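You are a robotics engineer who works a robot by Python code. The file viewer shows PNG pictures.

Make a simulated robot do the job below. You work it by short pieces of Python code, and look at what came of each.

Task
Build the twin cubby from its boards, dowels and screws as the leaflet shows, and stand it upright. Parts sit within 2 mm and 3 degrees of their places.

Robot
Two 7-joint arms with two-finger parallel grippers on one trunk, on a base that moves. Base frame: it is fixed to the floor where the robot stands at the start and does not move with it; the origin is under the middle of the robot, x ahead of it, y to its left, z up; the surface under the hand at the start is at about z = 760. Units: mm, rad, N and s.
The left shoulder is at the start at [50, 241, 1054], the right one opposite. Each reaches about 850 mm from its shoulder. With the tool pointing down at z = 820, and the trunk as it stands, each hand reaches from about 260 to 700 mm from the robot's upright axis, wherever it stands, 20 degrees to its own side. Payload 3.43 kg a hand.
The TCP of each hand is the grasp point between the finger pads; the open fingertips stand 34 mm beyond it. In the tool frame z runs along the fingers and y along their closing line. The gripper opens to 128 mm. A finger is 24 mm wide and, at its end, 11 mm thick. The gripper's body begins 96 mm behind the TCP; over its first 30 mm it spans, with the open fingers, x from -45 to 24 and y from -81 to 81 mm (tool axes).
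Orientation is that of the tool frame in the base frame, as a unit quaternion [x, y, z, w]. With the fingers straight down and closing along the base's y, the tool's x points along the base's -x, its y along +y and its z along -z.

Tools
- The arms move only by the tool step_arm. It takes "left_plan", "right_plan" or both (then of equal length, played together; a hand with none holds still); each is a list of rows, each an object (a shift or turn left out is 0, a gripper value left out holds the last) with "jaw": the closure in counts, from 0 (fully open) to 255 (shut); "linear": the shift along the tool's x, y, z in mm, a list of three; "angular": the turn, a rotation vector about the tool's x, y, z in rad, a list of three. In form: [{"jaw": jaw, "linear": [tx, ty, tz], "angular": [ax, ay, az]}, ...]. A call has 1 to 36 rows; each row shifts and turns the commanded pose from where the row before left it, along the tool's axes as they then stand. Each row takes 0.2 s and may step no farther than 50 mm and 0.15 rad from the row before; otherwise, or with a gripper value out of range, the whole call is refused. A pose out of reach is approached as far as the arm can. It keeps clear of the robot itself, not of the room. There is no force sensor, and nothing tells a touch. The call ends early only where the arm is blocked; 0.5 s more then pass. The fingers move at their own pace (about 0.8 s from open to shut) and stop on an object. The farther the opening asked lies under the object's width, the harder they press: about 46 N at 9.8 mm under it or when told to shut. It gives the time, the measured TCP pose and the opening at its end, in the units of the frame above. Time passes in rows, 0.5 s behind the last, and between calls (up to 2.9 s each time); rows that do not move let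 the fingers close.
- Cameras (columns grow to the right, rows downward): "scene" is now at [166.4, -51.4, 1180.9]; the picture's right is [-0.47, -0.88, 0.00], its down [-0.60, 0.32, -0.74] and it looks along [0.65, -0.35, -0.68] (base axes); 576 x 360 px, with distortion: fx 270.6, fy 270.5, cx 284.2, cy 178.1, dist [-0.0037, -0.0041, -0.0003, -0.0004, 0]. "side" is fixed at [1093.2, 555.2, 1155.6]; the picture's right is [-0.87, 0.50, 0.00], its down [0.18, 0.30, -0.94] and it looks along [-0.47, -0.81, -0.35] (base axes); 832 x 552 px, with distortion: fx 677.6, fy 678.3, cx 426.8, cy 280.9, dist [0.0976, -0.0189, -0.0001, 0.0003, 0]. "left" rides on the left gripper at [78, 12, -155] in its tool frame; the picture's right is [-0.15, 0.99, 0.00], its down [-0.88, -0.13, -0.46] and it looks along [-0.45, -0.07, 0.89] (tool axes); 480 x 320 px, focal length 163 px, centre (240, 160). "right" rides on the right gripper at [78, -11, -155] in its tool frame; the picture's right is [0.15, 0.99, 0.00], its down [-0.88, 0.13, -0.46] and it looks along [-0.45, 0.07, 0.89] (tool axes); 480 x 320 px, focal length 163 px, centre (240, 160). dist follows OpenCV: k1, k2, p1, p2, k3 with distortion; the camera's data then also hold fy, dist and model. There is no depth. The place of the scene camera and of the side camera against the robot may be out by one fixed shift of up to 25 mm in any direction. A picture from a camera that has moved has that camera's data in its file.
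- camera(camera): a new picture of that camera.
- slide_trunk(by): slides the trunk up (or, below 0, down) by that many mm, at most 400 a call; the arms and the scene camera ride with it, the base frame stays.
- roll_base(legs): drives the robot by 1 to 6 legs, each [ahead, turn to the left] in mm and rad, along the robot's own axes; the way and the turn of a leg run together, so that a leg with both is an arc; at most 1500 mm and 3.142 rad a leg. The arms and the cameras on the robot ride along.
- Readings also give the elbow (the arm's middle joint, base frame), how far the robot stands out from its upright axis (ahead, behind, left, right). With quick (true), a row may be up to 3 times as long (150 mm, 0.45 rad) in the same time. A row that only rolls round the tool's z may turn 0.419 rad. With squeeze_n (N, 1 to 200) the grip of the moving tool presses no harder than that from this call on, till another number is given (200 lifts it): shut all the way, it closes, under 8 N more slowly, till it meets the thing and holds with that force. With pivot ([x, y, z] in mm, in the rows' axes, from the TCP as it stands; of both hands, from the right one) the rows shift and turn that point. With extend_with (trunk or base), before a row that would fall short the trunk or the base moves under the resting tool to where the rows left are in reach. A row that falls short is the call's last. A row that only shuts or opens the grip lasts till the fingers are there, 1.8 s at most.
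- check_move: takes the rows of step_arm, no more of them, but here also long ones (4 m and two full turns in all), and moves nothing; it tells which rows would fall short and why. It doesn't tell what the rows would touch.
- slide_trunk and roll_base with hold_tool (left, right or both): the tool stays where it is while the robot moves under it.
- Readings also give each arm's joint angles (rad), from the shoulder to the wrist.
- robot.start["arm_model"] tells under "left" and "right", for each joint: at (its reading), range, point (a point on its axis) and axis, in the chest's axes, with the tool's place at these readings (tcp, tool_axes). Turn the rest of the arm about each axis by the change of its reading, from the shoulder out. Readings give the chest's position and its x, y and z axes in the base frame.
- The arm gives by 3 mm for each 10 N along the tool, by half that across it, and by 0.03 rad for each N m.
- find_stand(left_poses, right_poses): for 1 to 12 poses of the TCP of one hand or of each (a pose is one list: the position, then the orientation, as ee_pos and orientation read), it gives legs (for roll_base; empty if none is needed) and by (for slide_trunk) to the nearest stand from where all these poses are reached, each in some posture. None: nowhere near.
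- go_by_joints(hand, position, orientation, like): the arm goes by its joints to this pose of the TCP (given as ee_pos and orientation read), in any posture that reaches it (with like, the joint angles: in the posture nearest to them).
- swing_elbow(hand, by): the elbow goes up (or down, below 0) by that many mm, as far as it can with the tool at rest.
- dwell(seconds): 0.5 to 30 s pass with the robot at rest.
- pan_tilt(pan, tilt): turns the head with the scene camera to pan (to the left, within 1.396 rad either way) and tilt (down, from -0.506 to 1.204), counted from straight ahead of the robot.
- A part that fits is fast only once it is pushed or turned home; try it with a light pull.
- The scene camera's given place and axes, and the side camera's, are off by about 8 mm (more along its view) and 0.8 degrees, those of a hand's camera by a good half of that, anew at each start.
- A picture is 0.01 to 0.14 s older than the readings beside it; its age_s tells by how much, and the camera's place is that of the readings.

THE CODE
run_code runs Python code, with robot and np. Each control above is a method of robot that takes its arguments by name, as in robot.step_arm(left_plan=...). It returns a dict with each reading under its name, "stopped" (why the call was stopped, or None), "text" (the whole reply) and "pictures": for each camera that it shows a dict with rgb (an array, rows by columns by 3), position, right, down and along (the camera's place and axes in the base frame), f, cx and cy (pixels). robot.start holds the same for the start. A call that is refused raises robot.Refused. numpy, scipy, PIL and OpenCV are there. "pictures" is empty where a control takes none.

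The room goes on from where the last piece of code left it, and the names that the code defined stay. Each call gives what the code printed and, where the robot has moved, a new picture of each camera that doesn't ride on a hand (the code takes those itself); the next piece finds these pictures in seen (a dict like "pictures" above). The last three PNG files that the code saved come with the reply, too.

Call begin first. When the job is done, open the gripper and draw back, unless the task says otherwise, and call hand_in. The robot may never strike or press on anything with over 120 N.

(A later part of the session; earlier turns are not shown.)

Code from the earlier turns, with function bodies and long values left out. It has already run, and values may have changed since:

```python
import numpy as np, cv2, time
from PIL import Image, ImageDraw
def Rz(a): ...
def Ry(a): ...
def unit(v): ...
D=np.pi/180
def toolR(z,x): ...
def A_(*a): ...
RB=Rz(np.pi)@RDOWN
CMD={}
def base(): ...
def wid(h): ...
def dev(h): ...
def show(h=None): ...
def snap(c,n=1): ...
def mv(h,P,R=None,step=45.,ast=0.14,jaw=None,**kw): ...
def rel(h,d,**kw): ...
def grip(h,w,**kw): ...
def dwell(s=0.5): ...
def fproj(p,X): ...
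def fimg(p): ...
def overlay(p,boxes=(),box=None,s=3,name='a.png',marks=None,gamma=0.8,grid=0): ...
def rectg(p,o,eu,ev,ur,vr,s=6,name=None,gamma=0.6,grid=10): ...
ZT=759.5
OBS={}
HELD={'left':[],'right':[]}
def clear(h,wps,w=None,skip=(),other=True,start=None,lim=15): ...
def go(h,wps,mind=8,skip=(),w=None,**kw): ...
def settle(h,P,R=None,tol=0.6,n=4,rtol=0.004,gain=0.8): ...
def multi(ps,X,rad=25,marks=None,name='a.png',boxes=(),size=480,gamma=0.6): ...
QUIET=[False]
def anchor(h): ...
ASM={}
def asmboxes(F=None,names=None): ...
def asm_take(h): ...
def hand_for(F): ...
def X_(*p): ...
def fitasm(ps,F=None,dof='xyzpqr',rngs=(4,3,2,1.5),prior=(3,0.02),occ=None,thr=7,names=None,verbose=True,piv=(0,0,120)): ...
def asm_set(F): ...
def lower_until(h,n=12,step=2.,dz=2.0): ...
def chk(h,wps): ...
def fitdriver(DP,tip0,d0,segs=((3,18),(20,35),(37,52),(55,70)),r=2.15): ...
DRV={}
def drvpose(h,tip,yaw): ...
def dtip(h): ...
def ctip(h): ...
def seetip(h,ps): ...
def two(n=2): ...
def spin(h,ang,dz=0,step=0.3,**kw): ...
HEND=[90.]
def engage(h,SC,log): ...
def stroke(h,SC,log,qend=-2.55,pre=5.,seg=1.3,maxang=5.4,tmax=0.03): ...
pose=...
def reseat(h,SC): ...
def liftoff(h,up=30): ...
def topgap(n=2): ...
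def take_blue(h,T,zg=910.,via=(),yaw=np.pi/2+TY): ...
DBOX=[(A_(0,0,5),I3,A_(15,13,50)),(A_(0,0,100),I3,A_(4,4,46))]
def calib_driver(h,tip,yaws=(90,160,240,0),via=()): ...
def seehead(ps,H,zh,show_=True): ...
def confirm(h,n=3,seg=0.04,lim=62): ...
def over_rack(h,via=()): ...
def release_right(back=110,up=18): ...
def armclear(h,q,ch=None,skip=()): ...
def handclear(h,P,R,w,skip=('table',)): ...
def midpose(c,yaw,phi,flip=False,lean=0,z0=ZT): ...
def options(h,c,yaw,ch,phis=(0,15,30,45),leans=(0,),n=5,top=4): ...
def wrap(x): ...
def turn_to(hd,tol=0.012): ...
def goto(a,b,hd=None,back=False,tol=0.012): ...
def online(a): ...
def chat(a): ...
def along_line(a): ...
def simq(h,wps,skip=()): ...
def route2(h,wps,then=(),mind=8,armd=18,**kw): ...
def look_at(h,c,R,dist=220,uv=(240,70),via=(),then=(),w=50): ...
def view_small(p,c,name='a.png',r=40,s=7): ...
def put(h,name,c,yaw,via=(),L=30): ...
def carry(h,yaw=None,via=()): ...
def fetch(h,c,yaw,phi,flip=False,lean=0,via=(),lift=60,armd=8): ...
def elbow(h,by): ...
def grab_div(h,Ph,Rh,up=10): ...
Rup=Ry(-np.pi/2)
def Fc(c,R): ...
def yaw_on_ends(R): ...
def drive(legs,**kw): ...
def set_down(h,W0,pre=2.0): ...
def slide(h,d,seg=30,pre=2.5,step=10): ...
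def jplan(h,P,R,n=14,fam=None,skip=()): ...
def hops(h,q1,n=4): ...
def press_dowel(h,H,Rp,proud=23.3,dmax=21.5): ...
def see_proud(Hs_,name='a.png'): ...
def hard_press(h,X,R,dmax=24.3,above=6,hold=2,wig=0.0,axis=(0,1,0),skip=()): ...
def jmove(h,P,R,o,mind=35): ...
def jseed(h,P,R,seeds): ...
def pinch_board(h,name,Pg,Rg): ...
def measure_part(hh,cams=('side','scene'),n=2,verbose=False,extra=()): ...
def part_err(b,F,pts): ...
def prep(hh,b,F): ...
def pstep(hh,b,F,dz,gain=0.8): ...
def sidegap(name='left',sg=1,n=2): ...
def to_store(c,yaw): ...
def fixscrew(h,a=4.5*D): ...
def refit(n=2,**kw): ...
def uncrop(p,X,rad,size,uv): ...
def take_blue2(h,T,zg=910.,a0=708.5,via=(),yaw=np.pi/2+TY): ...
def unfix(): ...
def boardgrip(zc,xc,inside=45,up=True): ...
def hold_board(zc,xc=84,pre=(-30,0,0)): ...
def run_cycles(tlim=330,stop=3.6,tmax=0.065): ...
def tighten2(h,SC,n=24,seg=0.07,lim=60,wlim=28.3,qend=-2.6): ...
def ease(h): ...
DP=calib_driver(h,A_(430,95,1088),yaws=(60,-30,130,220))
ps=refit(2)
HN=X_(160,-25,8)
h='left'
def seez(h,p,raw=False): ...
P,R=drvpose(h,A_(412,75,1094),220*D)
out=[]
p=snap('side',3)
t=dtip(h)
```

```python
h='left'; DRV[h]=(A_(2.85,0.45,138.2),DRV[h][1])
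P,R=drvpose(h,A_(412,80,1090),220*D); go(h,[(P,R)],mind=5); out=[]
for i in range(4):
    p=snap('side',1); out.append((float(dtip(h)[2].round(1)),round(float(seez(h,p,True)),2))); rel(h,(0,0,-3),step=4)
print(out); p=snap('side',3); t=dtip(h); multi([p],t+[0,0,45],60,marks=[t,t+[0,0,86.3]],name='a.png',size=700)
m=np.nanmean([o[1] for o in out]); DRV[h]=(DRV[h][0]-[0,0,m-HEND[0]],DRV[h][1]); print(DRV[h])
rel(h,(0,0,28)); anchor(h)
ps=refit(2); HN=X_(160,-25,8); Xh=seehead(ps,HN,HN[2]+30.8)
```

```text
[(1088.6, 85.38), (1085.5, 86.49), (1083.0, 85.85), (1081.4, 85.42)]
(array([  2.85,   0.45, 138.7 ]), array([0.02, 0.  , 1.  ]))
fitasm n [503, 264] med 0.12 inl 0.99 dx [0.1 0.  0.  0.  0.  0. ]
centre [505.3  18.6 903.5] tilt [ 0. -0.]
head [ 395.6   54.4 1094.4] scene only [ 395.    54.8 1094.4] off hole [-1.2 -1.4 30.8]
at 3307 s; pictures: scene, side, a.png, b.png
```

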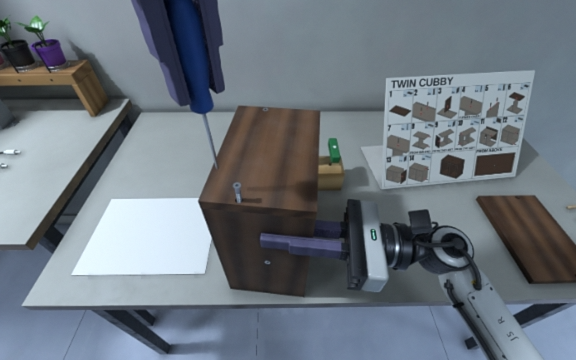

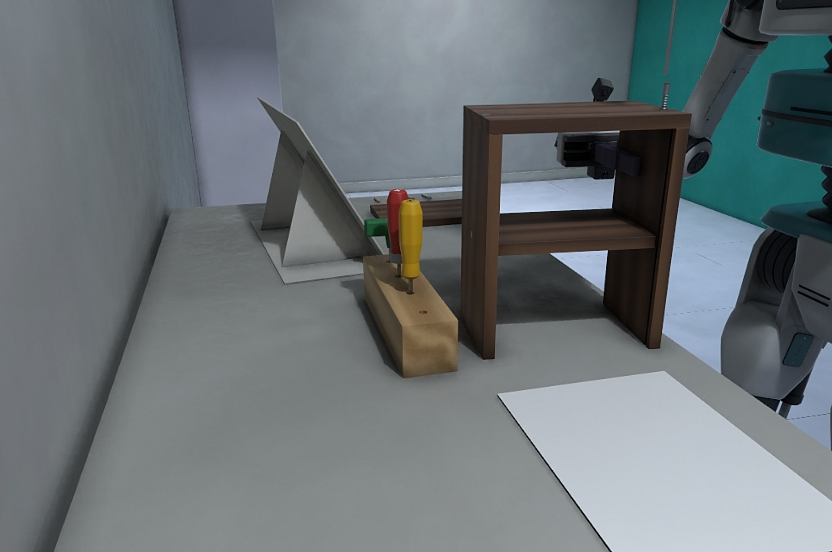

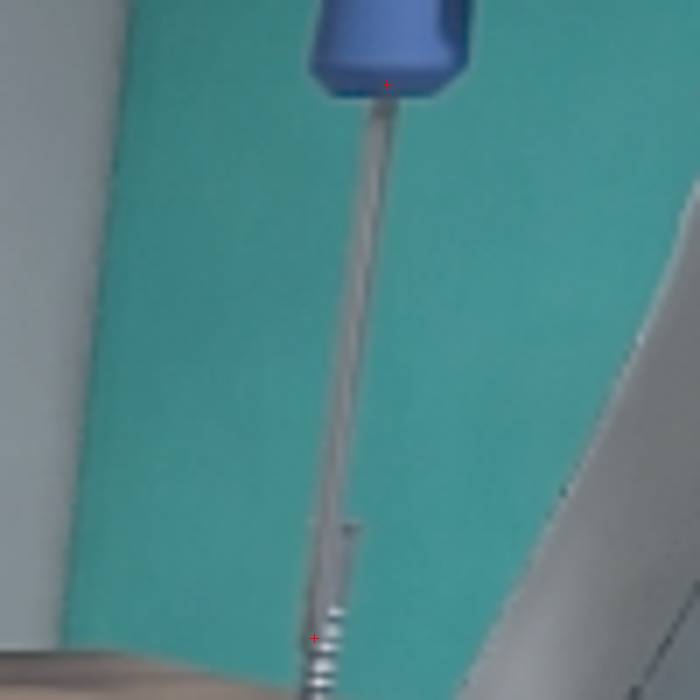

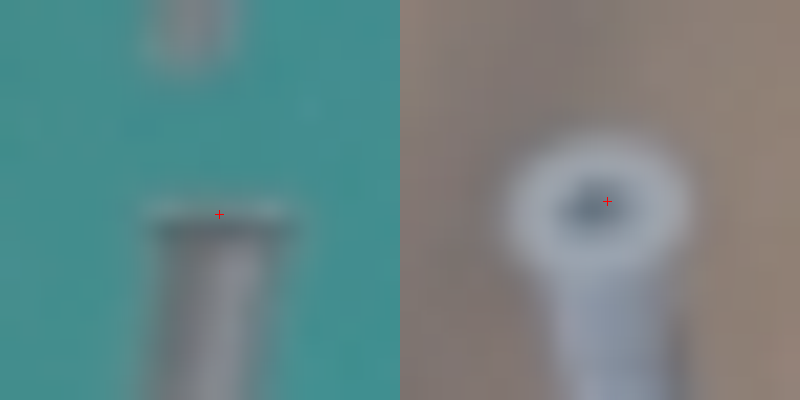

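```python
h='left'; P,R=drvpose(h,A_(425,62,1086),220*D); go(h,[(P+[0,0,20],R),(P,R)],mind=4)
p=snap('side',4); t=dtip(h); u=unit(np.cross(t-p['position'],[0,0,1])); print(t,seez(h,p,True))
I=[rectg(p,t,u,(0,0,1),(-12,12),(-8,8),s=24,gamma=0.8,grid=2),rectg(p,t+[0,0,86],u,(0,0,1),(-12,12),(-8,8),s=24,gamma=0.8,grid=2)]
Image.fromarray(np.hstack(I)).save('a.png'); rel(h,(0,0,22)); anchor(h)
```

```text
[ 426.66   61.76 1085.47] 85.95522928237915
at 3309 s; pictures: scene, side, a.png
```

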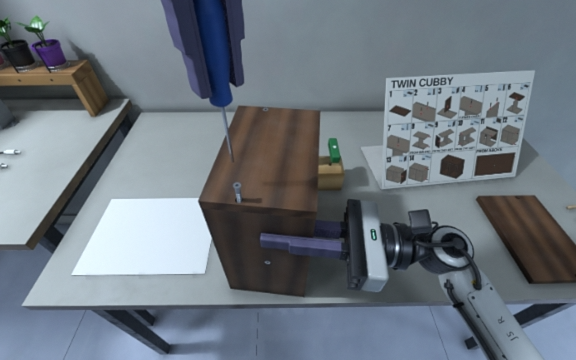

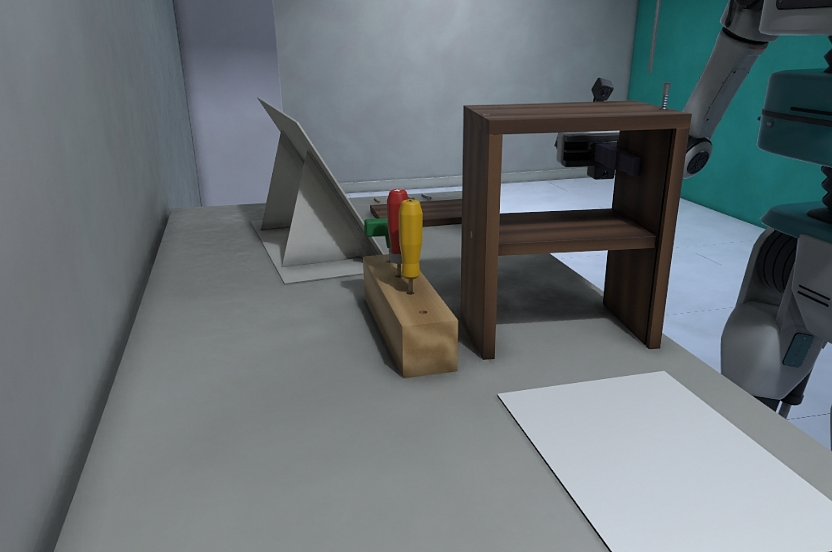

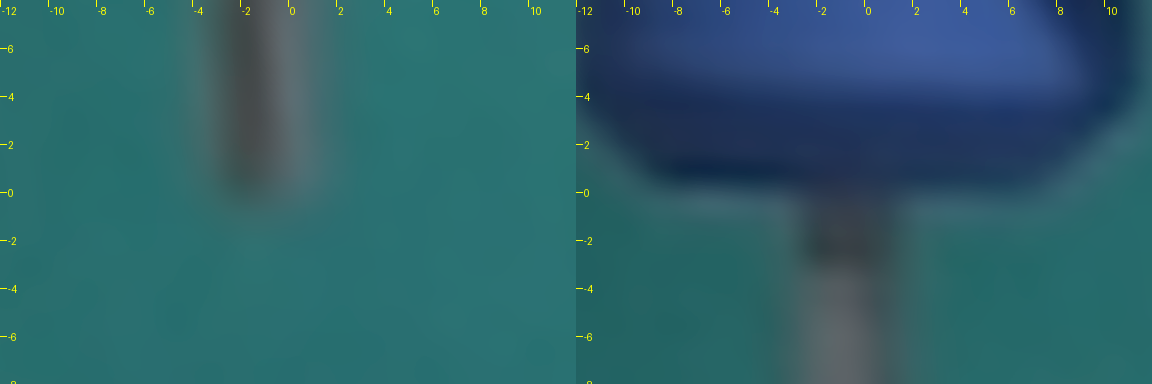

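```python
h='left'; OBS.pop('screwN',None); anchor(h)
SC=dict(xy=A_(395.3,54.8),zh=1094.4,H=HN,pitch=3.0)
P,R=drvpose(h,A_(*SC['xy'],SC['zh']+8),270*D)
route2(h,[(P,R)],mind=5); settle(h,P,R,tol=0.7); anchor(h); show(h)
log=[]; ok,z=engage(h,SC,log); print(ok,z,log)
ps=two(2); multi(ps,A_(*SC['xy'],SC['zh']),15,name='a.png',size=400)
if ok:
    tot,z0,zs,t=stroke(h,SC,log,tmax=0.065); SC['zh']=zs+2.6; print(log,'head',SC['zh']-HN[2])
    ps=two(2); t=seetip(h,ps); print(t,SC['xy']); SC['xy']=t[:2]
    run_cycles(150)
```

```text
arm (309, 'wrist', 'asm_left') now (309, 'wrist', 'asm_left') q [ 2.53  0.25 -2.03  1.5   2.48 -1.58  2.59]
left p [ 393.8   54.7 1242.3] x [-0.01 -1.   -0.01] z [ 0.01  0.01 -1.  ] w 26.4 q [ 2.53  0.26 -2.02  1.5   2.48 -1.58  2.59] elb [ 230.  305. 1466.] dev [0. 0. 0.] [0. 0. 0.]mrad
True -2.7096303378941684 ['e[-0.2 -0.5] z-0.4', 'tries 2 z-2.7']
['e[-0.2 -0.5] z-0.4', 'tries 2 z-2.7', 'turn 293 sink 2.3 tq [9, 6, 7, 8]'] head 28.224582674012936
[ 396.88   56.33 1087.98] [395.3  54.8]
['e[ 0.1 -0.4] z-2.6', 'tries 0 z-2.6', 'turn 242 sink 2.0 tq [6, 14, 9, 11]'] head 26.2 [397.   56.4]
['e[-0.1  0.2] z-2.6', 'tries 0 z-2.6', 'turn 243 sink 1.8 tq [14, 14, 20, 15]'] head 24.3 [397.1  56.4]
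['e[-0.2 -0.3] z-2.6', 'tries 0 z-2.6', 'turn 242 sink 2.1 tq [14, 16, 13, 18]'] head 22.3 [397.1  56.4]
real 199
left p [ 396.8   55.9 1224. ] x [ 0.78 -0.63 -0.01] z [-0.01  0.01 -1.  ] w 26.4 q [ 2.1   0.35 -1.48  1.54  2.08 -1.84 -2.53] elb [ 302.  328. 1372.] dev [ 1.2 -0.2  8.6] [-4. -4. 18.]mrad
right p [389.8  -5.5 988.2] x [-0.   -0.01  1.  ] z [0.11 0.99 0.01] w 15.7 q [ 0.1   0.36 -0.32  1.86 -1.31  1.08 -1.29] elb [  90. -347.  930.] dev [-1.5 -1.  -0.3] [-1.  1. -3.]mrad
t 3395.0 base [-8.2   3.15 -0.01] chestz 1218.4 stopped None
at 3395 s; pictures: scene, side, a.png, b.png
```

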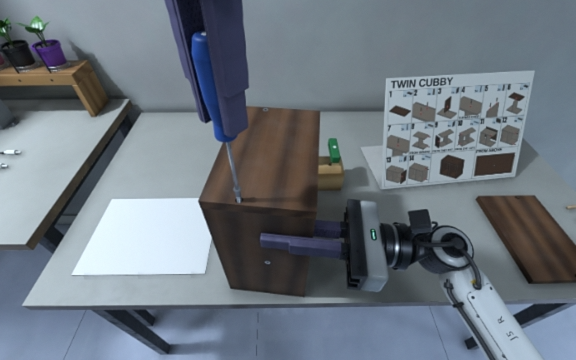

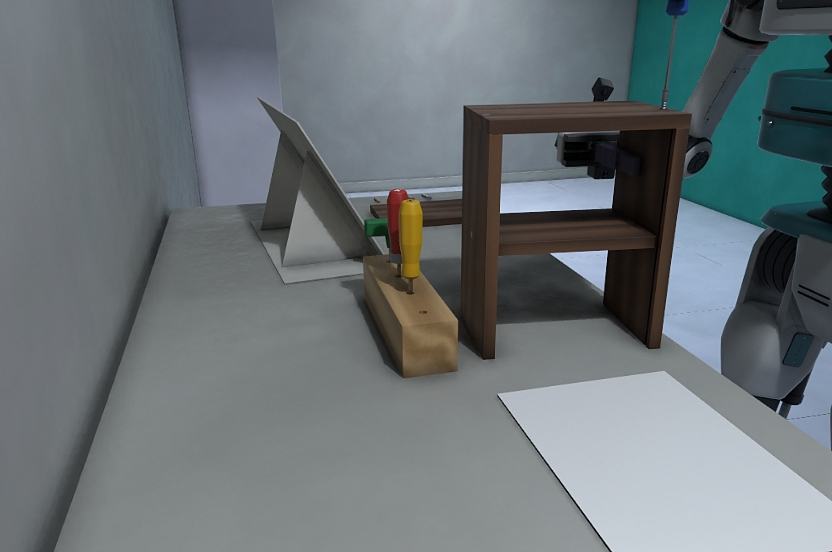

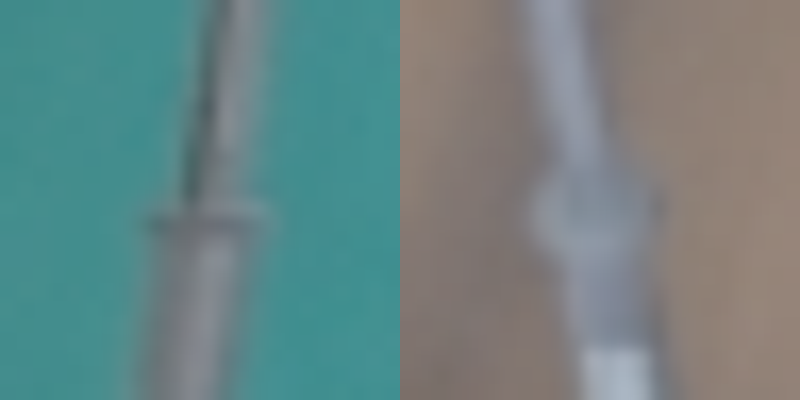

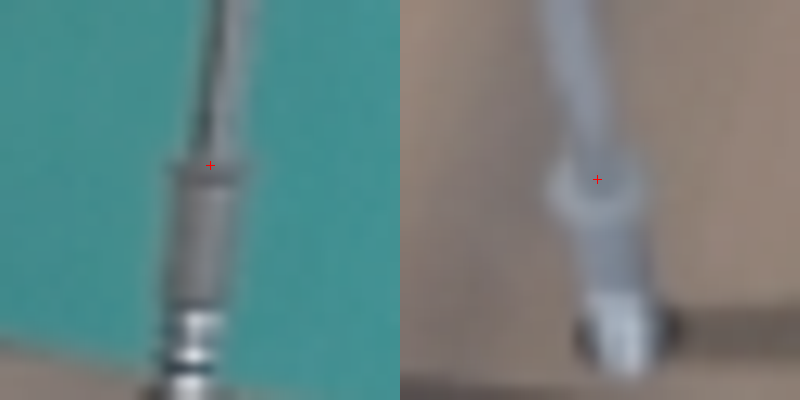

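```python
run_cycles(380,stop=3.0)
```

```text
['e[0.5 0.3] z-2.4', 'tries 0 z-2.4', 'turn 243 sink 2.0 tq [13, 11, 12, 16]'] head 20.2 [397.1  56.5]
['e[ 0.3 -0.2] z-2.6', 'tries 0 z-2.6', 'turn 243 sink 2.0 tq [20, 17, 18, 20]'] head 18.2 [397.2  56.6]
['e[0.1 0.2] z-2.5', 'tries 0 z-2.5', 'turn 244 sink 2.0 tq [17, 18, 15, 28]'] head 16.3 [397.2  56.7]
['e[-0.  -0.4] z-2.6', 'tries 0 z-2.6', 'turn 243 sink 2.0 tq [23, 24, 23, 25]'] head 14.2 [397.2  56.7]
['e[-0.3  0.2] z-2.6', 'tries 0 z-2.6', 'turn 243 sink 2.0 tq [22, 22, 23, 24]'] head 12.2 [397.1  56.5]
['e[-0.1 -0.2] z-2.4', 'tries 0 z-2.4', 'turn 243 sink 2.0 tq [30, 27, 27, 35]'] head 10.2 [397.   56.5]
real 425
left p [ 395.6   56.4 1209.8] x [ 0.76 -0.64 -0.02] z [-0.01  0.01 -1.  ] w 26.7 q [ 2.03  0.35 -1.43  1.57  2.03 -1.86 -2.52] elb [ 312.  324. 1354.] dev [-1.2  0.4  5.4] [-5. -0. 35.]mrad
right p [389.7  -5.5 988.2] x [-0.   -0.01  1.  ] z [0.11 0.99 0.01] w 15.7 q [ 0.1   0.36 -0.32  1.86 -1.31  1.08 -1.29] elb [  87. -344.  929.] dev [-1.6 -1.1 -0.3] [ 0.  0. -4.]mrad
t 3520.0 base [-8.2   3.15 -0.01] chestz 1219.5 stopped None
at 3520 s; pictures: scene, side, b.png
```

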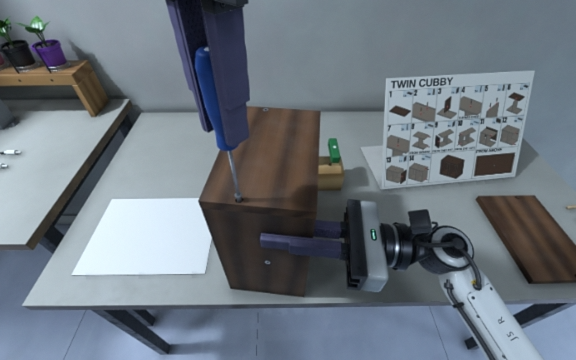

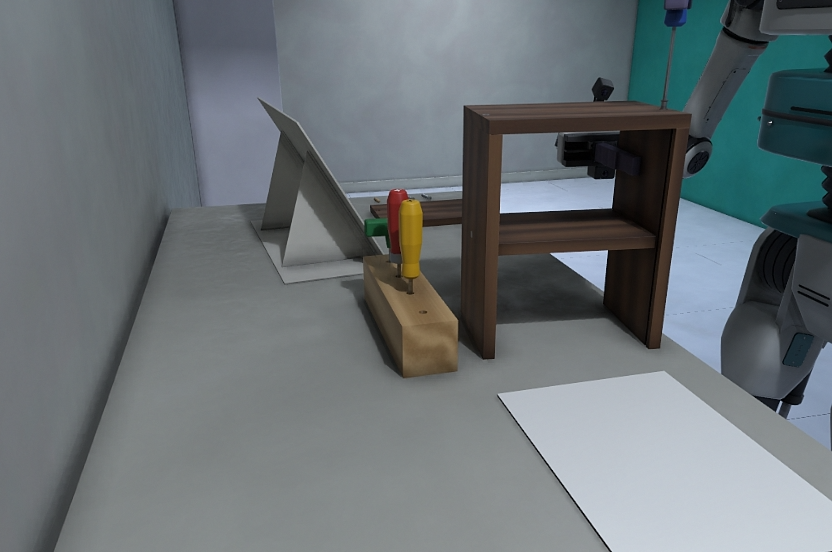

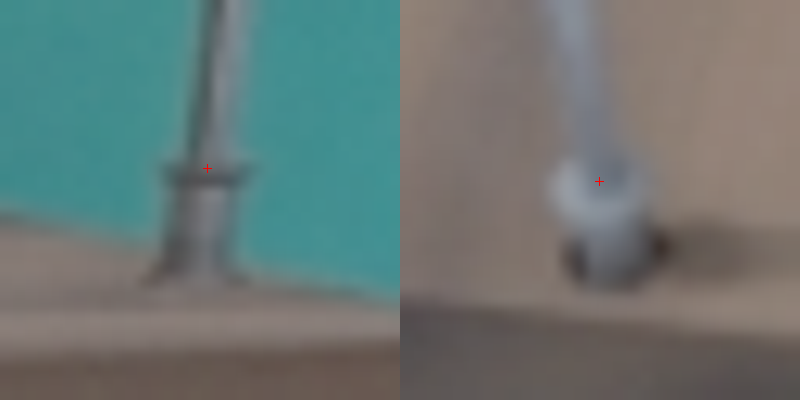

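```python
run_cycles(380,stop=1.4,tmax=0.056)
```

```text
['e[-0.   0.2] z-2.6', 'tries 0 z-2.6', 'turn 244 sink 2.1 tq [29, 31, 32, 33]'] head 8.1 [397.   56.2]
['e[0.1 0.1] z-2.7', 'tries 0 z-2.7', 'turn 243 sink 2.0 tq [29, 28, 35, 38]'] head 6.1 [397.1  56.4]
['e[-0.1  0.1] z-2.1', 'tries 0 z-2.1', 'turn 243 sink 2.0 tq [38, 43, 34, 44]'] head 4.2 [397.   56.1]
['e[-0.6 -0.2] z0.2', 'tries 1 z-2.6', 'turn 262 sink 2.1 tq [44, 44, 43, 41]'] head 2.0 [396.8  55.7]
['e[-0.2 -0.1] z0.4', 'tries 1 z-2.5', 'turn 74 sink 0.6 tq [70]'] head 1.6 [396.6  55.5]
['e[0.3 0.2] z-2.6', 'tries 0 z-2.6', 'turn 309 sink 2.2 tq [40, 40, 40, 50, 43]'] head -0.6 [396.5  55.7]
real 399
left p [ 394.8   55.9 1198.4] x [ 0.79 -0.62 -0.01] z [-0.01  0.01 -1.  ] w 30.2 q [ 2.04  0.36 -1.47  1.6   2.03 -1.82 -2.48] elb [ 313.  334. 1353.] dev [-1.2 -0.1  5.5] [-3. -5. 43.]mrad
right p [388.5  -5.3 987.7] x [ 0. -0.  1.] z [0.13 0.99 0.  ] w 15.7 q [ 0.09  0.36 -0.32  1.87 -1.32  1.06 -1.28] elb [  84. -346.  931.] dev [-2.8 -0.8 -0.8] [ -2.   2. -20.]mrad
t 3643.8 base [-8.17  3.06 -0.01] chestz 1219.4 stopped None
at 3644 s; pictures: scene, side, b.png
```

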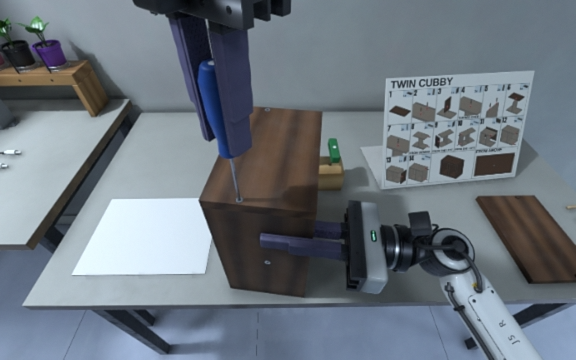

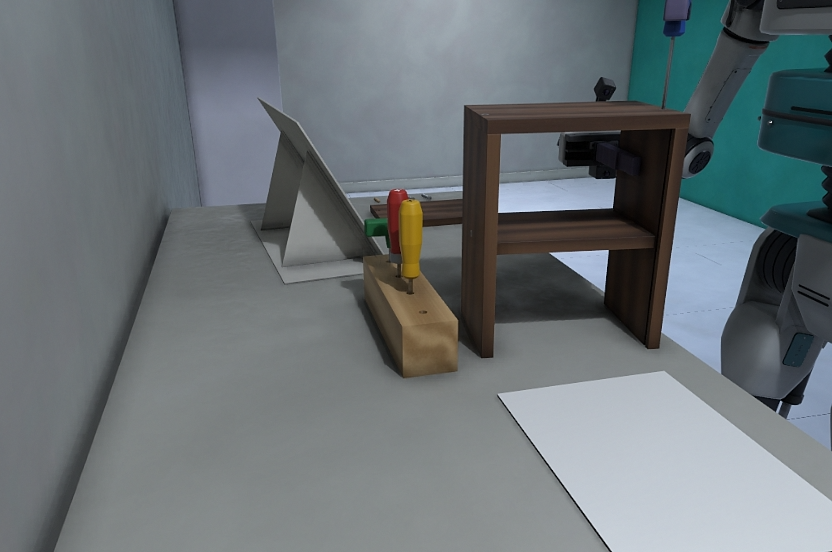

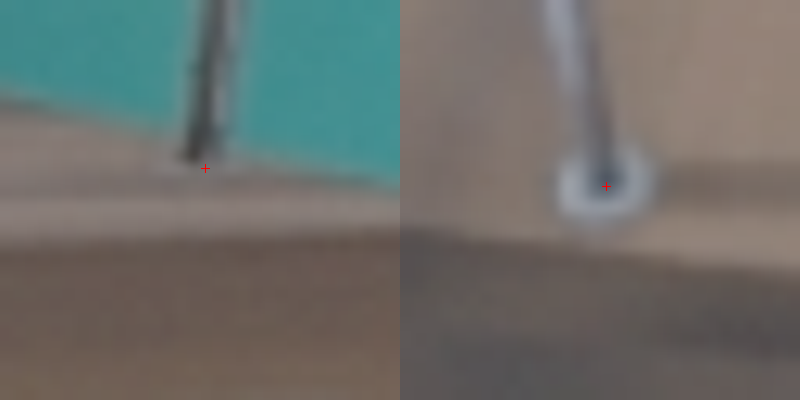

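```python
h='left'
def ease(h,n=10):
    o=[]
    for i in range(n):
        spin(h,0.06,step=0.1); o.append((round(dev(h)[1][2]*1000),wid(h)))
        if wid(h)<27.0 or o[-1][0]<-24: break
    lat=(dtip(h)-ctip(h))[:2]; rel(h,(*(lat*0.8),0)); print('ease',o,lat.round(1),dev(h)[0].round(1),wid(h))
ease(h); reseat(h,SC); print(wid(h))
rel(h,(0,0,SC['zh']-2.6-6+SC['off']-ctip(h)[2]),step=2.5)
done=tighten2(h,SC,n=12,seg=0.1,wlim=28.8); show(h)
ps=two(2); multi(ps,A_(*SC['xy'],SC['zh']),20,name='b.png',size=400,marks=[A_(*SC['xy'],SC['zh'])])
```

```text
ease [(-3, 30.0), (-5, 30.0), (-17, 30.0), (-22, 29.5), (-26, 29.3)] [-0.3 -0.4] [-1.  -0.2  5.3] 29.2
['e[-0.2 -0.3] z0.2', 'tries 5 z-2.7']
26.8
[(4.0, 26.8, 18.0), (15.0, 26.7, 5.0), (51.0, 26.7, -12.0), (59.0, 27.7, -9.0, -0.01), (60.0, 29.1, -10.0)] head -0.74 True
left p [ 397.    57.9 1197.5] x [-0.86 -0.51 -0.02] z [ 0.02  0.   -1.  ] w 29.1 q [ 2.42  0.33 -1.95  1.63  2.34 -1.5   1.66] elb [ 250.  321. 1432.] dev [ 0.3 -0.2  7. ] [-10.  -5.  60.]mrad
at 3673 s; pictures: scene, side, b.png
```

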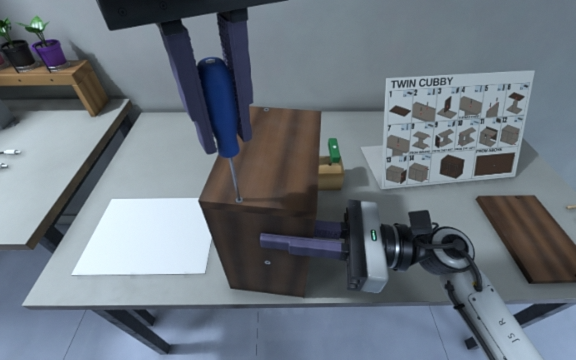

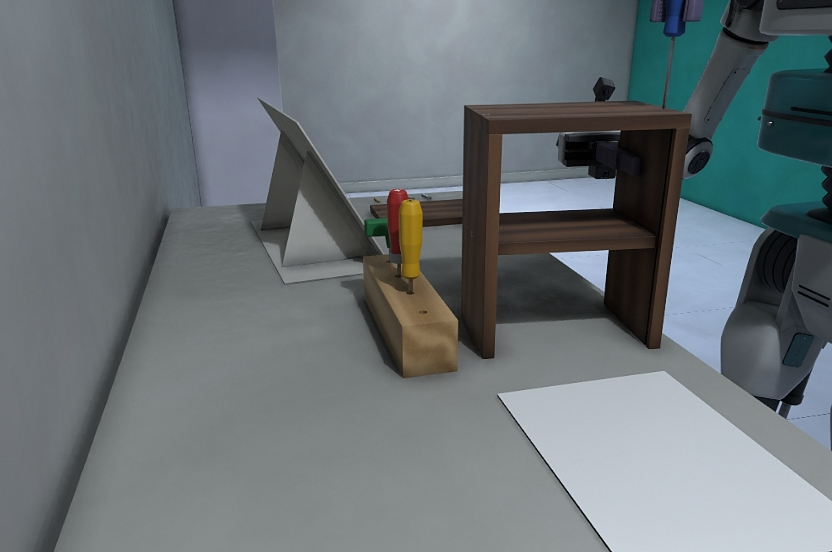

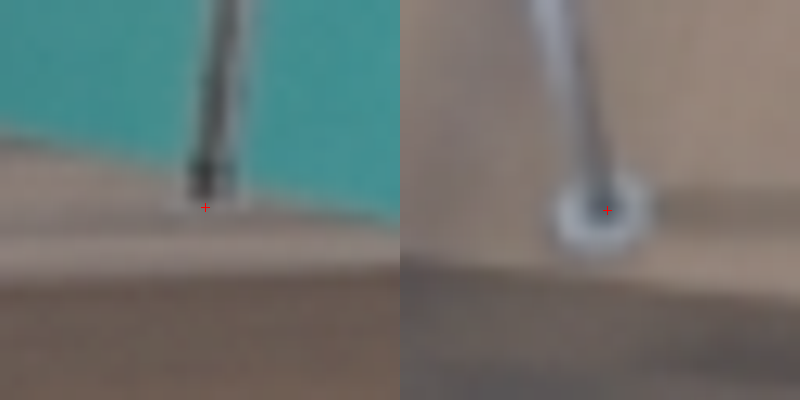

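```python
h='left'; ease(h); spin(h,-0.03,step=0.1); liftoff(h,up=20); show(h)
ps=refit(2); HN=X_(160,-25,8)
multi([snap('side',4),snap('scene',4)],HN,15,name='b.png',size=400,marks=[HN])
p=snap('side',2); m=seez(h,p,True); print('gauge',m)
if np.isfinite(m): DRV[h]=(DRV[h][0]-[0,0,m-HEND[0]],DRV[h][1])
DP=calib_driver(h,A_(430,95,1088),yaws=(200,110,20)); p=snap('side',2); print('gauge',seez(h,p,True))
anchor(h); route2(h,[(A_(430,330,1200),Rz(90*D)@RB)],mind=8); show()
h='right'; release_right(back=125,up=0); ps=refit(1)
```

```text
ease [(6, 28.6), (1, 28.6), (-8, 28.6), (-11, 28.6), (-2, 27.4), (-8, 26.7)] [ 2.1 -1.2] [ 0.5 -0.1  5.3] 26.6
left p [ 398.7   57.6 1216.1] x [-0.66 -0.75 -0.02] z [ 0.01  0.01 -1.  ] w 26.5 q [ 2.48  0.29 -2.    1.57  2.41 -1.52  1.91] elb [ 236.  307. 1451.] dev [0. 0. 0.] [0. 0. 0.]mrad
fitasm n [506, 232] med 0.12 inl 0.99 dx [-0.7 -1.  -0.   0.   0.  -0.7]
centre [504.6  17.6 903.5] tilt [ 0. -0.]
gauge 89.71994209289551
Traceback (most recent call last):
  File "code293", line 6, in <module>
    DP=calib_driver(h,A_(430,95,1088),yaws=(200,110,20)); p=snap('side',2); print('gauge',seez(h,p,True))
  File "code153", line 6, in calib_driver
    P,R=drvpose(h,tip,yaws[0]*D); route(h,list(via)+[(P,R)],mind=8); anchor(h); y0=yaws[0]
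                                  ~~~~~^^^^^^^^^^^^^^^^^^^^^^^^^^^^
Stop: [('every row is in reach', {'asm_left': (7.5, 'held', 0)}), ('left hand would fall short: row 6, 7, 8, 9, 10, 11, 12, 13, 14, 15, 16, 17, 18 (row 6: joint 5, 7 at its end (1 is at the shoulder); short by 0.0 mm and 0.087 rad; anothe', {'asm_left': (6.5, 'held', 0)})]
at 3680 s; pictures: scene, side, b.png
```

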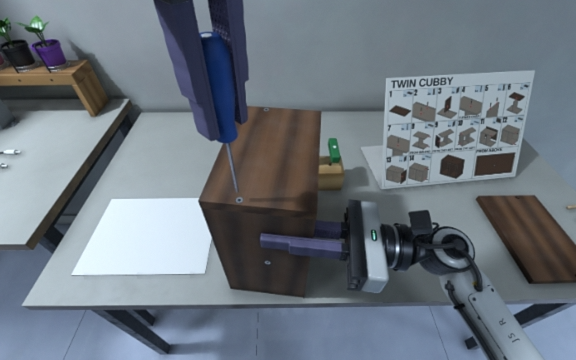

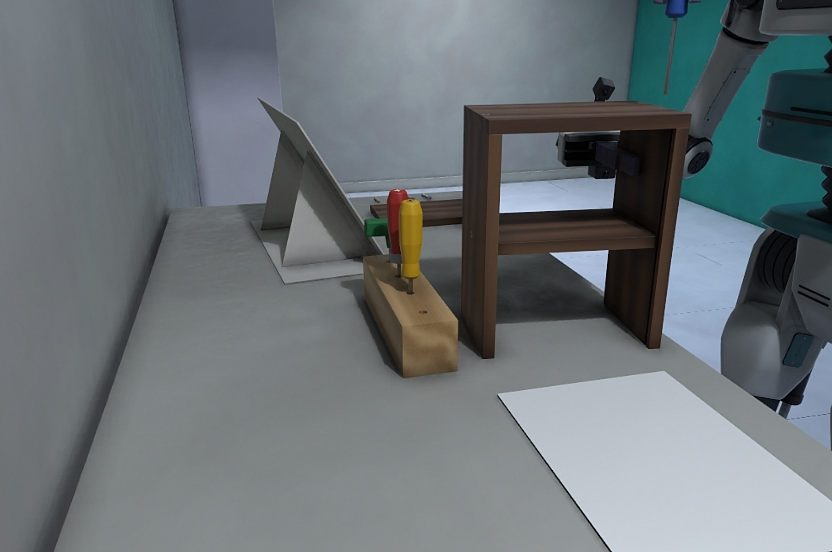

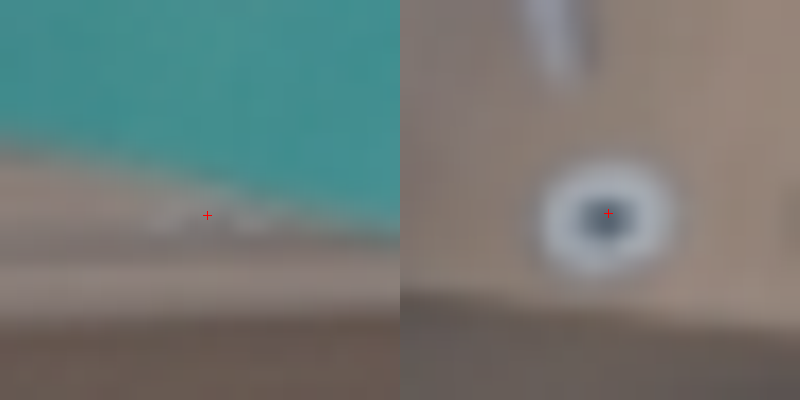

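```python
h='left'; anchor(h); HELD[h]=[DBOX[0],(A_(2,0,94),np.eye(3),A_(4,4,42))]; print(DRV[h])
rel(h,(0,0,8)); anchor(h)
DP=calib_driver(h,A_(430,95,1088),yaws=(200,110,20)); p=snap('side',2); print('gauge',seez(h,p,True))
anchor(h); route2(h,[(A_(430,330,1200),Rz(90*D)@RB)],mind=8); show()
h='right'; release_right(back=125,up=0); ps=refit(1)
```

```text
(array([  2.85,   0.45, 135.27]), array([0.02, 0.  , 1.  ]))
driver [ 5.44 -0.34  3.47  0.    0.27 -0.08] res 0.24 [[-0.0, -0.1, -0.2, -0.3, -0.3, -0.3, -0.4, -0.2], [0.3, 0.2, 0.7, 0.7, 0.3, 0.3, 0.4, 0.4], [-0.1, -0.1, -0.2, -0.2, -0.1, -0.1, -0.1, 0.2]]
(array([  5.44,  -0.34, 135.27]), array([0.03, 0.  , 1.  ]))
gauge 85.59627676010132
arm (287, 'wrist', 'asm_left') now (336, 'wrist', 'asm_left') q [ 2.24  0.99 -1.78  1.62  1.95 -1.9  -0.91]
left p [ 432.3  330.5 1198.3] x [0. 1. 0.] z [ 0.  0. -1.] w 26.5 q [ 2.24  0.99 -1.78  1.62  1.95 -1.9  -0.91] elb [ 199.  487. 1332.] dev [0. 0. 0.] [0. 0. 0.]mrad
right p [389.9  -5.3 988.3] x [-0. -0.  1.] z [0.12 0.99 0.  ] w 15.7 q [ 0.09  0.37 -0.32  1.87 -1.32  1.08 -1.28] elb [  87. -347.  928.] dev [-1.4 -0.8 -0.2] [-3.  1. -9.]mrad
t 3692.1 base [-8.17  3.06 -0.01] chestz 1218.4 stopped None
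fitasm n [500, 284] med 0.12 inl 0.98 dx [ 0.1 -0.1 -0.1 -0.   0.   0.1]
centre [504.7  17.5 903.5] tilt [ 0. -0.]
at 3695 s; pictures: scene, side
```

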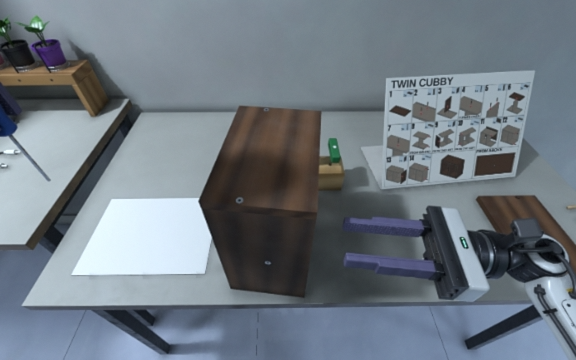

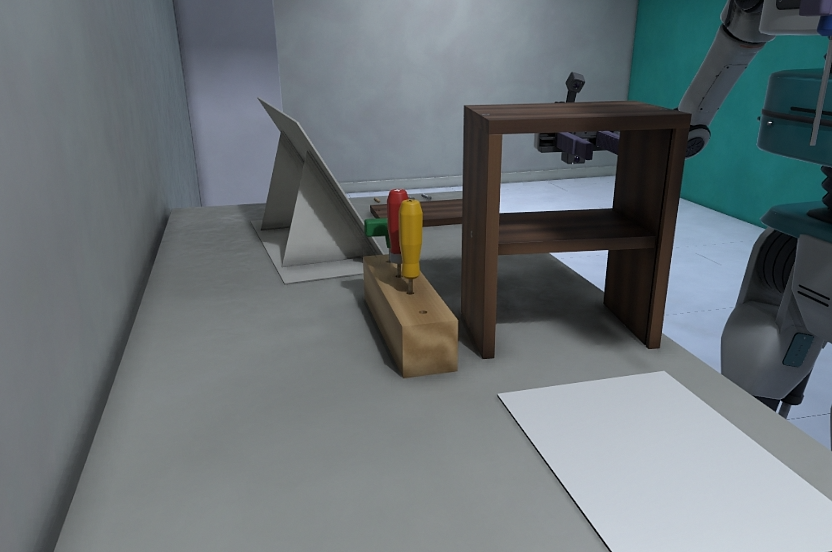

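```python
h='right'; elbow(h,50); c,Rc=ASM['F']; Rh=toolR(-Rc[:,1],Rc[:,2]); Ph=X_(0,5,120); z=Rh[:,2]
route2(h,[(Ph-z*140+[0,0,10],Rh)],then=[(Ph,Rh)]); 
go(h,[(Ph-z*125+[0,0,3],Rh)],mind=6,step=20); settle(h,Ph-z*125+[0,0,2],Rh,tol=1.2,n=2); anchor(h)
go(h,[(Ph,Rh)],mind=5,step=20); settle(h,Ph,Rh,tol=0.8); anchor(h)
w=grip(h,0); print('w',w); assert 14<w<17; ASM['rest']=True; asm_take(h); anchor(h); show(h)
R0=Rz(np.pi)@Rup; C1=A_(440,18,985)
wps=[hand_for(Fc(C1,Ry(t*D)@R0)) for t in (0,30,60,90,120,150,180)]
FB=Fc(A_(494,18,ZT+160),Ry(np.pi)@R0); PB,RB_=hand_for(FB)
full=[(CMD[h][0]+[0,0,30],CMD[h][1])]+wps+[(PB+[0,0,30],RB_)]
print(chk(h,full+[(PB,RB_)])); print(clear(h,full[1:],start=full[0],lim=60)); print(simq(h,full)); print(FB[1].round(2))
```

```text
elbow [  67. -463. 1001.] [ 0.04  0.81 -0.3   1.83 -0.8   1.08 -1.56] 
arm (56, 'wrist', 'asm_div') now (102, 'wrist', 'table') q [ 0.52  0.65 -0.74  1.16 -0.61  1.21 -0.29]
w 15.9
right p [504.   12.1 903.6] x [ 0.99 -0.12 -0.  ] z [0.12 0.99 0.  ] w 15.9 q [ 0.59  0.39 -0.85  1.14 -0.73  0.97 -0.26] elb [ 213. -350.  980.] dev [0. 0. 0.] [0. 0. 0.]mrad
every row is in reach
{'table': (25.6, 'held', 5), 'rack': (53.5, 'held', 0), 'yellow': (53.5, 'held', 2), 'red': (55.5, 'held', 2)}
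(124, 'wrist', 'table')
[[ 0.  0. -1.]
 [ 0. -1. -0.]
 [-1.  0. -0.]]
at 3706 s; pictures: scene, side
```

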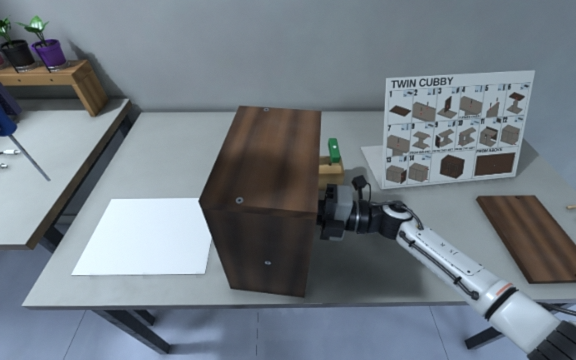

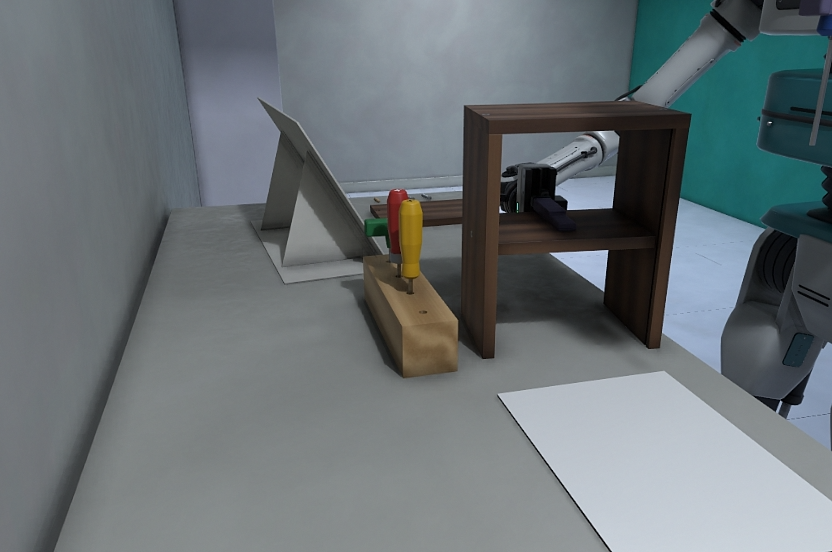

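```python
h='right'; ASM['rest']=False; QUIET[0]=True
rel(h,(0,0,30),step=8); print(wid(h),dev(h))
mv(h,*wps[0],step=20,ast=0.06); print(wid(h),dev(h)[0].round(1))
for w_ in wps[1:4]:
    mv(h,*w_,step=20,ast=0.09); print(wid(h),dev(h)[0].round(1),(dev(h)[1]*1000).round(0))
    assert wid(h)<18
ps=two(1); F=fitasm(ps,dof='xyzpqr',prior=(4,0.03)); asm_set(F); overlay(ps[0],asmboxes(),s=1.3,name='a.png'); show(h)
```

```text
15.9 (array([-0.62,  1.07, -1.2 ]), array([-0.01,  0.  ,  0.  ]))
15.9 [-0.4 -0.4  1.1]
15.9 [-0.4  0.1  2.4] [-6. -4. -0.]
15.9 [0.8 0.8 1. ] [-5. -3. -1.]
15.9 [-0.   0.2  0.3] [-2. -1. -1.]
fitasm n [520, 296] med 0.14 inl 0.92 dx [-0.9  1.   0.1 -0.2  0.2 -0.2]
right p [440.1  12.8 985.3] x [ 0.   -0.01 -1.  ] z [ 0.    1.   -0.01] w 15.9 q [ 0.81  0.69 -1.24  1.57 -0.39  0.76  1.31] elb [ 226. -426. 1051.] dev [-0.   0.2  0.3] [-2. -1. -1.]mrad
at 3715 s; pictures: scene, side, a.png
```

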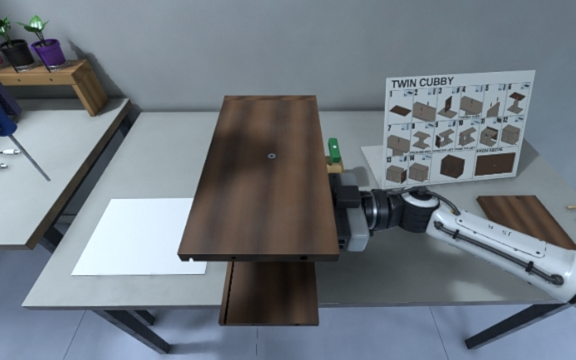

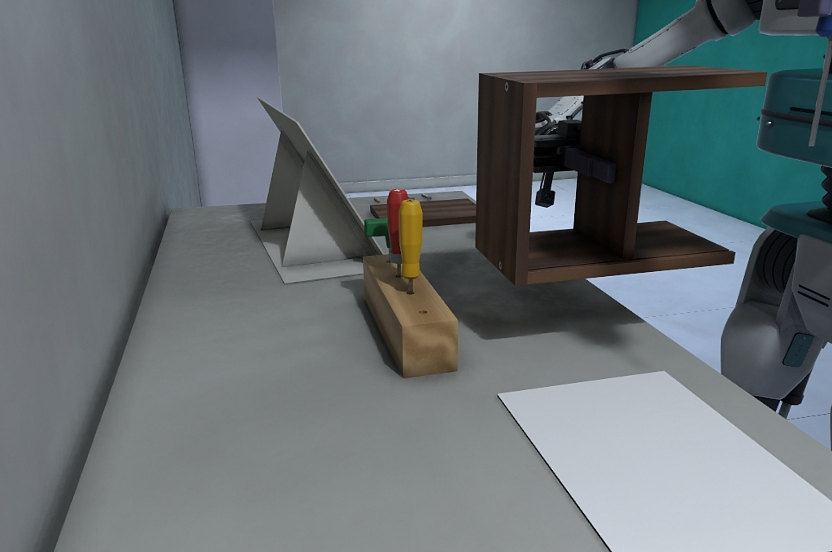

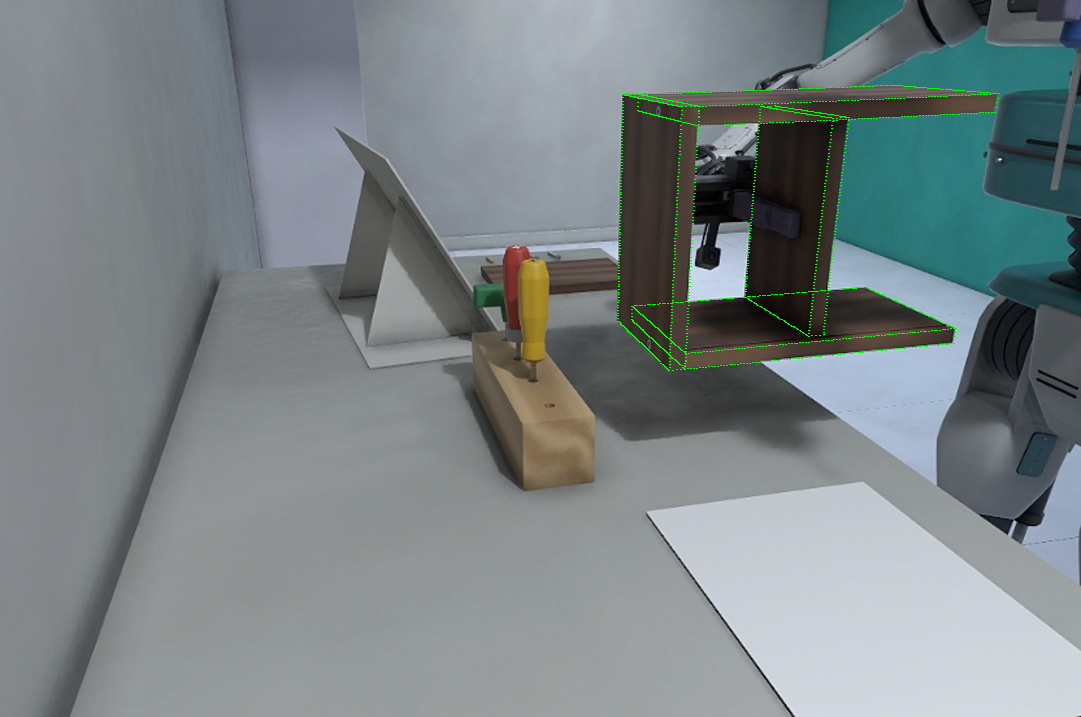

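```python
h='right'
wps=[hand_for(Fc(C1,Ry(t*D)@R0)) for t in (120,150,180)]; PB,RB_=hand_for(FB)
print(chk(h,wps+[(PB+[0,0,30],RB_),(PB,RB_)]))
go(h,wps,mind=15,step=20,ast=0.09); print(wid(h)); show(h)
go(h,[(PB+[0,0,25],RB_)],mind=10,step=20)
ps=two(1); F=fitasm(ps,dof='xyzpqr',prior=(4,0.03)); asm_set(F); PB,RB_=hand_for(FB)
go(h,[(PB+[0,0,8],RB_)],mind=4,step=8); settle(h,PB+[0,0,5],RB_,tol=1.0,n=2)
d=lower_until(h,9,2.,2.0); print('contact',d); rel(h,(0,0,max(0,d-1.0))); ASM['rest']=True; ASM['F']=FB
QUIET[0]=False
release_right(back=150,up=10); ps=refit(2); show(h)
overlay(ps[0],asmboxes(),s=1.3,name='a.png')
```

```text
every row is in reach
15.9
right p [439.4  10.2 984.6] x [-1.   -0.01 -0.01] z [-0.01  1.   -0.  ] w 15.9 q [ 1.07  0.72 -1.61  1.57  0.03  0.74  2.59] elb [ 256. -431. 1102.] dev [-0.6 -1.4  0.6] [-2. -4.  3.]mrad
fitasm n [479, 349] med 0.13 inl 0.99 dx [-1.5 -1.  -2.5  0.  -0.2 -0.2]
contact 3.0
fitasm n [510, 361] med 0.14 inl 0.98 dx [ 0.8  0.4 -0.2  0.1 -0.   0. ]
centre [494.8  18.4 919.3] tilt [0. 0.]
right p [ 498.2 -138.   928.8] x [-1.   -0.01 -0.01] z [-0.01  1.   -0.  ] w 49.7 q [ 1.02  0.71 -1.6   0.98  0.01  1.32  2.57] elb [ 251. -429. 1088.] dev [0. 0. 0.] [0. 0. 0.]mrad
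at 3730 s; pictures: scene, side, a.png
```

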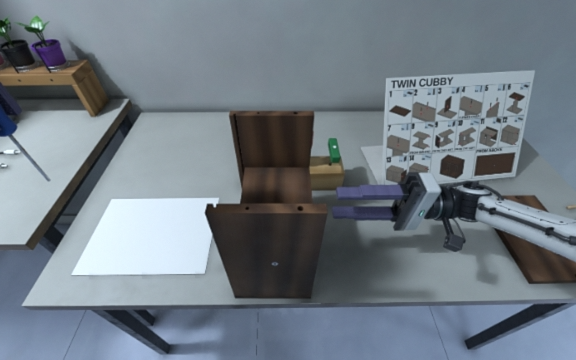

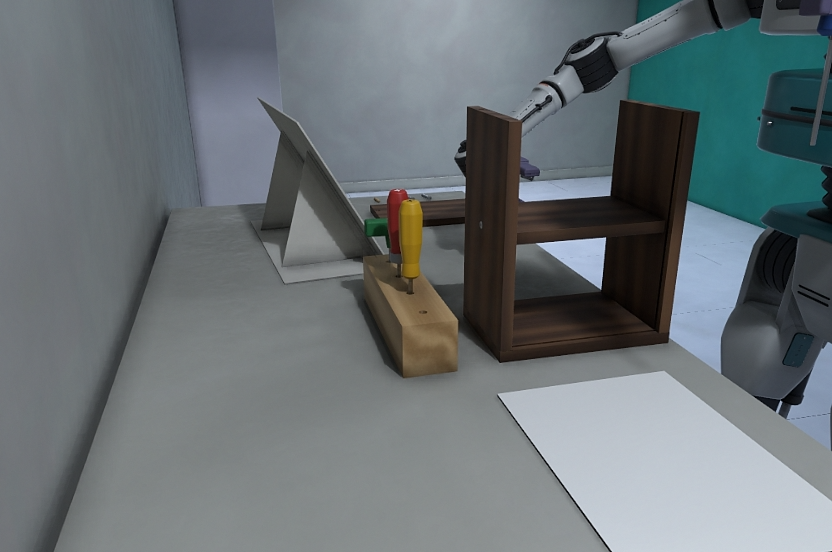

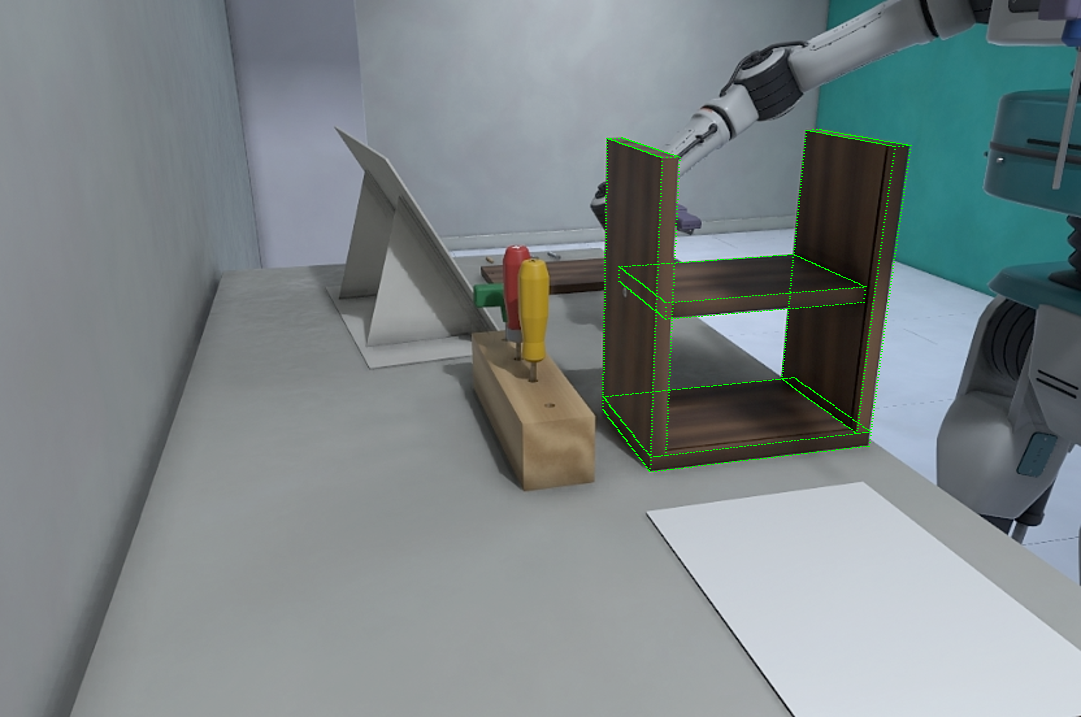

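```python
h='right'; anchor(h)
route2(h,[(A_(400,-260,1000),Rz(30*D)@RB)],mind=12); show(h)
drive([[172-base()[0],0]]); show()
h='left'; DRV[h]=(A_(5.44,-0.34,135.9),DRV[h][1])
over_rack(h,via=[(A_(690,220,1150),Rz(90*D)@RB)]); show(h)
```

```text
arm (145, 'wrist', 'table') now (182, 'wrist', 'asm_top') q [ 1.63  1.03 -1.6   2.02 -1.53  1.58  0.46]
right p [ 398.  -260.2  998.6] x [ 0.87  0.5  -0.  ] z [-0.  0. -1.] w 49.7 q [ 1.63  1.03 -1.6   2.02 -1.53  1.58  0.46] elb [ 215. -501. 1232.] dev [0. 0. 0.] [0. 0. 0.]mrad
base [174.09   1.95  -0.01] 
left p [ 614.2  326.2 1198.5] x [0.01 1.   0.  ] z [ 0.  0. -1.] w 26.5 q [ 2.23  1.   -1.78  1.63  1.95 -1.89 -0.91] elb [ 378.  486. 1332.] dev [0. 0. 0.] [0. 0. 0.]mrad
right p [ 579.4 -264.2  998.8] x [ 0.87  0.49 -0.  ] z [-0.  0. -1.] w 49.7 q [ 1.62  1.03 -1.6   2.02 -1.53  1.58  0.46] elb [ 392. -498. 1233.] dev [0. 0. 0.] [0. 0. 0.]mrad
t 3739.3 base [174.09   1.95  -0.01] chestz 1223.1 stopped None
[-0.44  0.69 11.89]
left p [709.4  71.2 977.6] x [-0.01  1.   -0.03] z [ 0.   -0.03 -1.  ] w 26.5 q [ 1.75  0.31 -1.88  1.32  1.82 -1.35 -0.59] elb [ 528.  311. 1269.] dev [0. 0. 0.] [0. 0. 0.]mrad
at 3746 s; pictures: scene, side, a.png
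```

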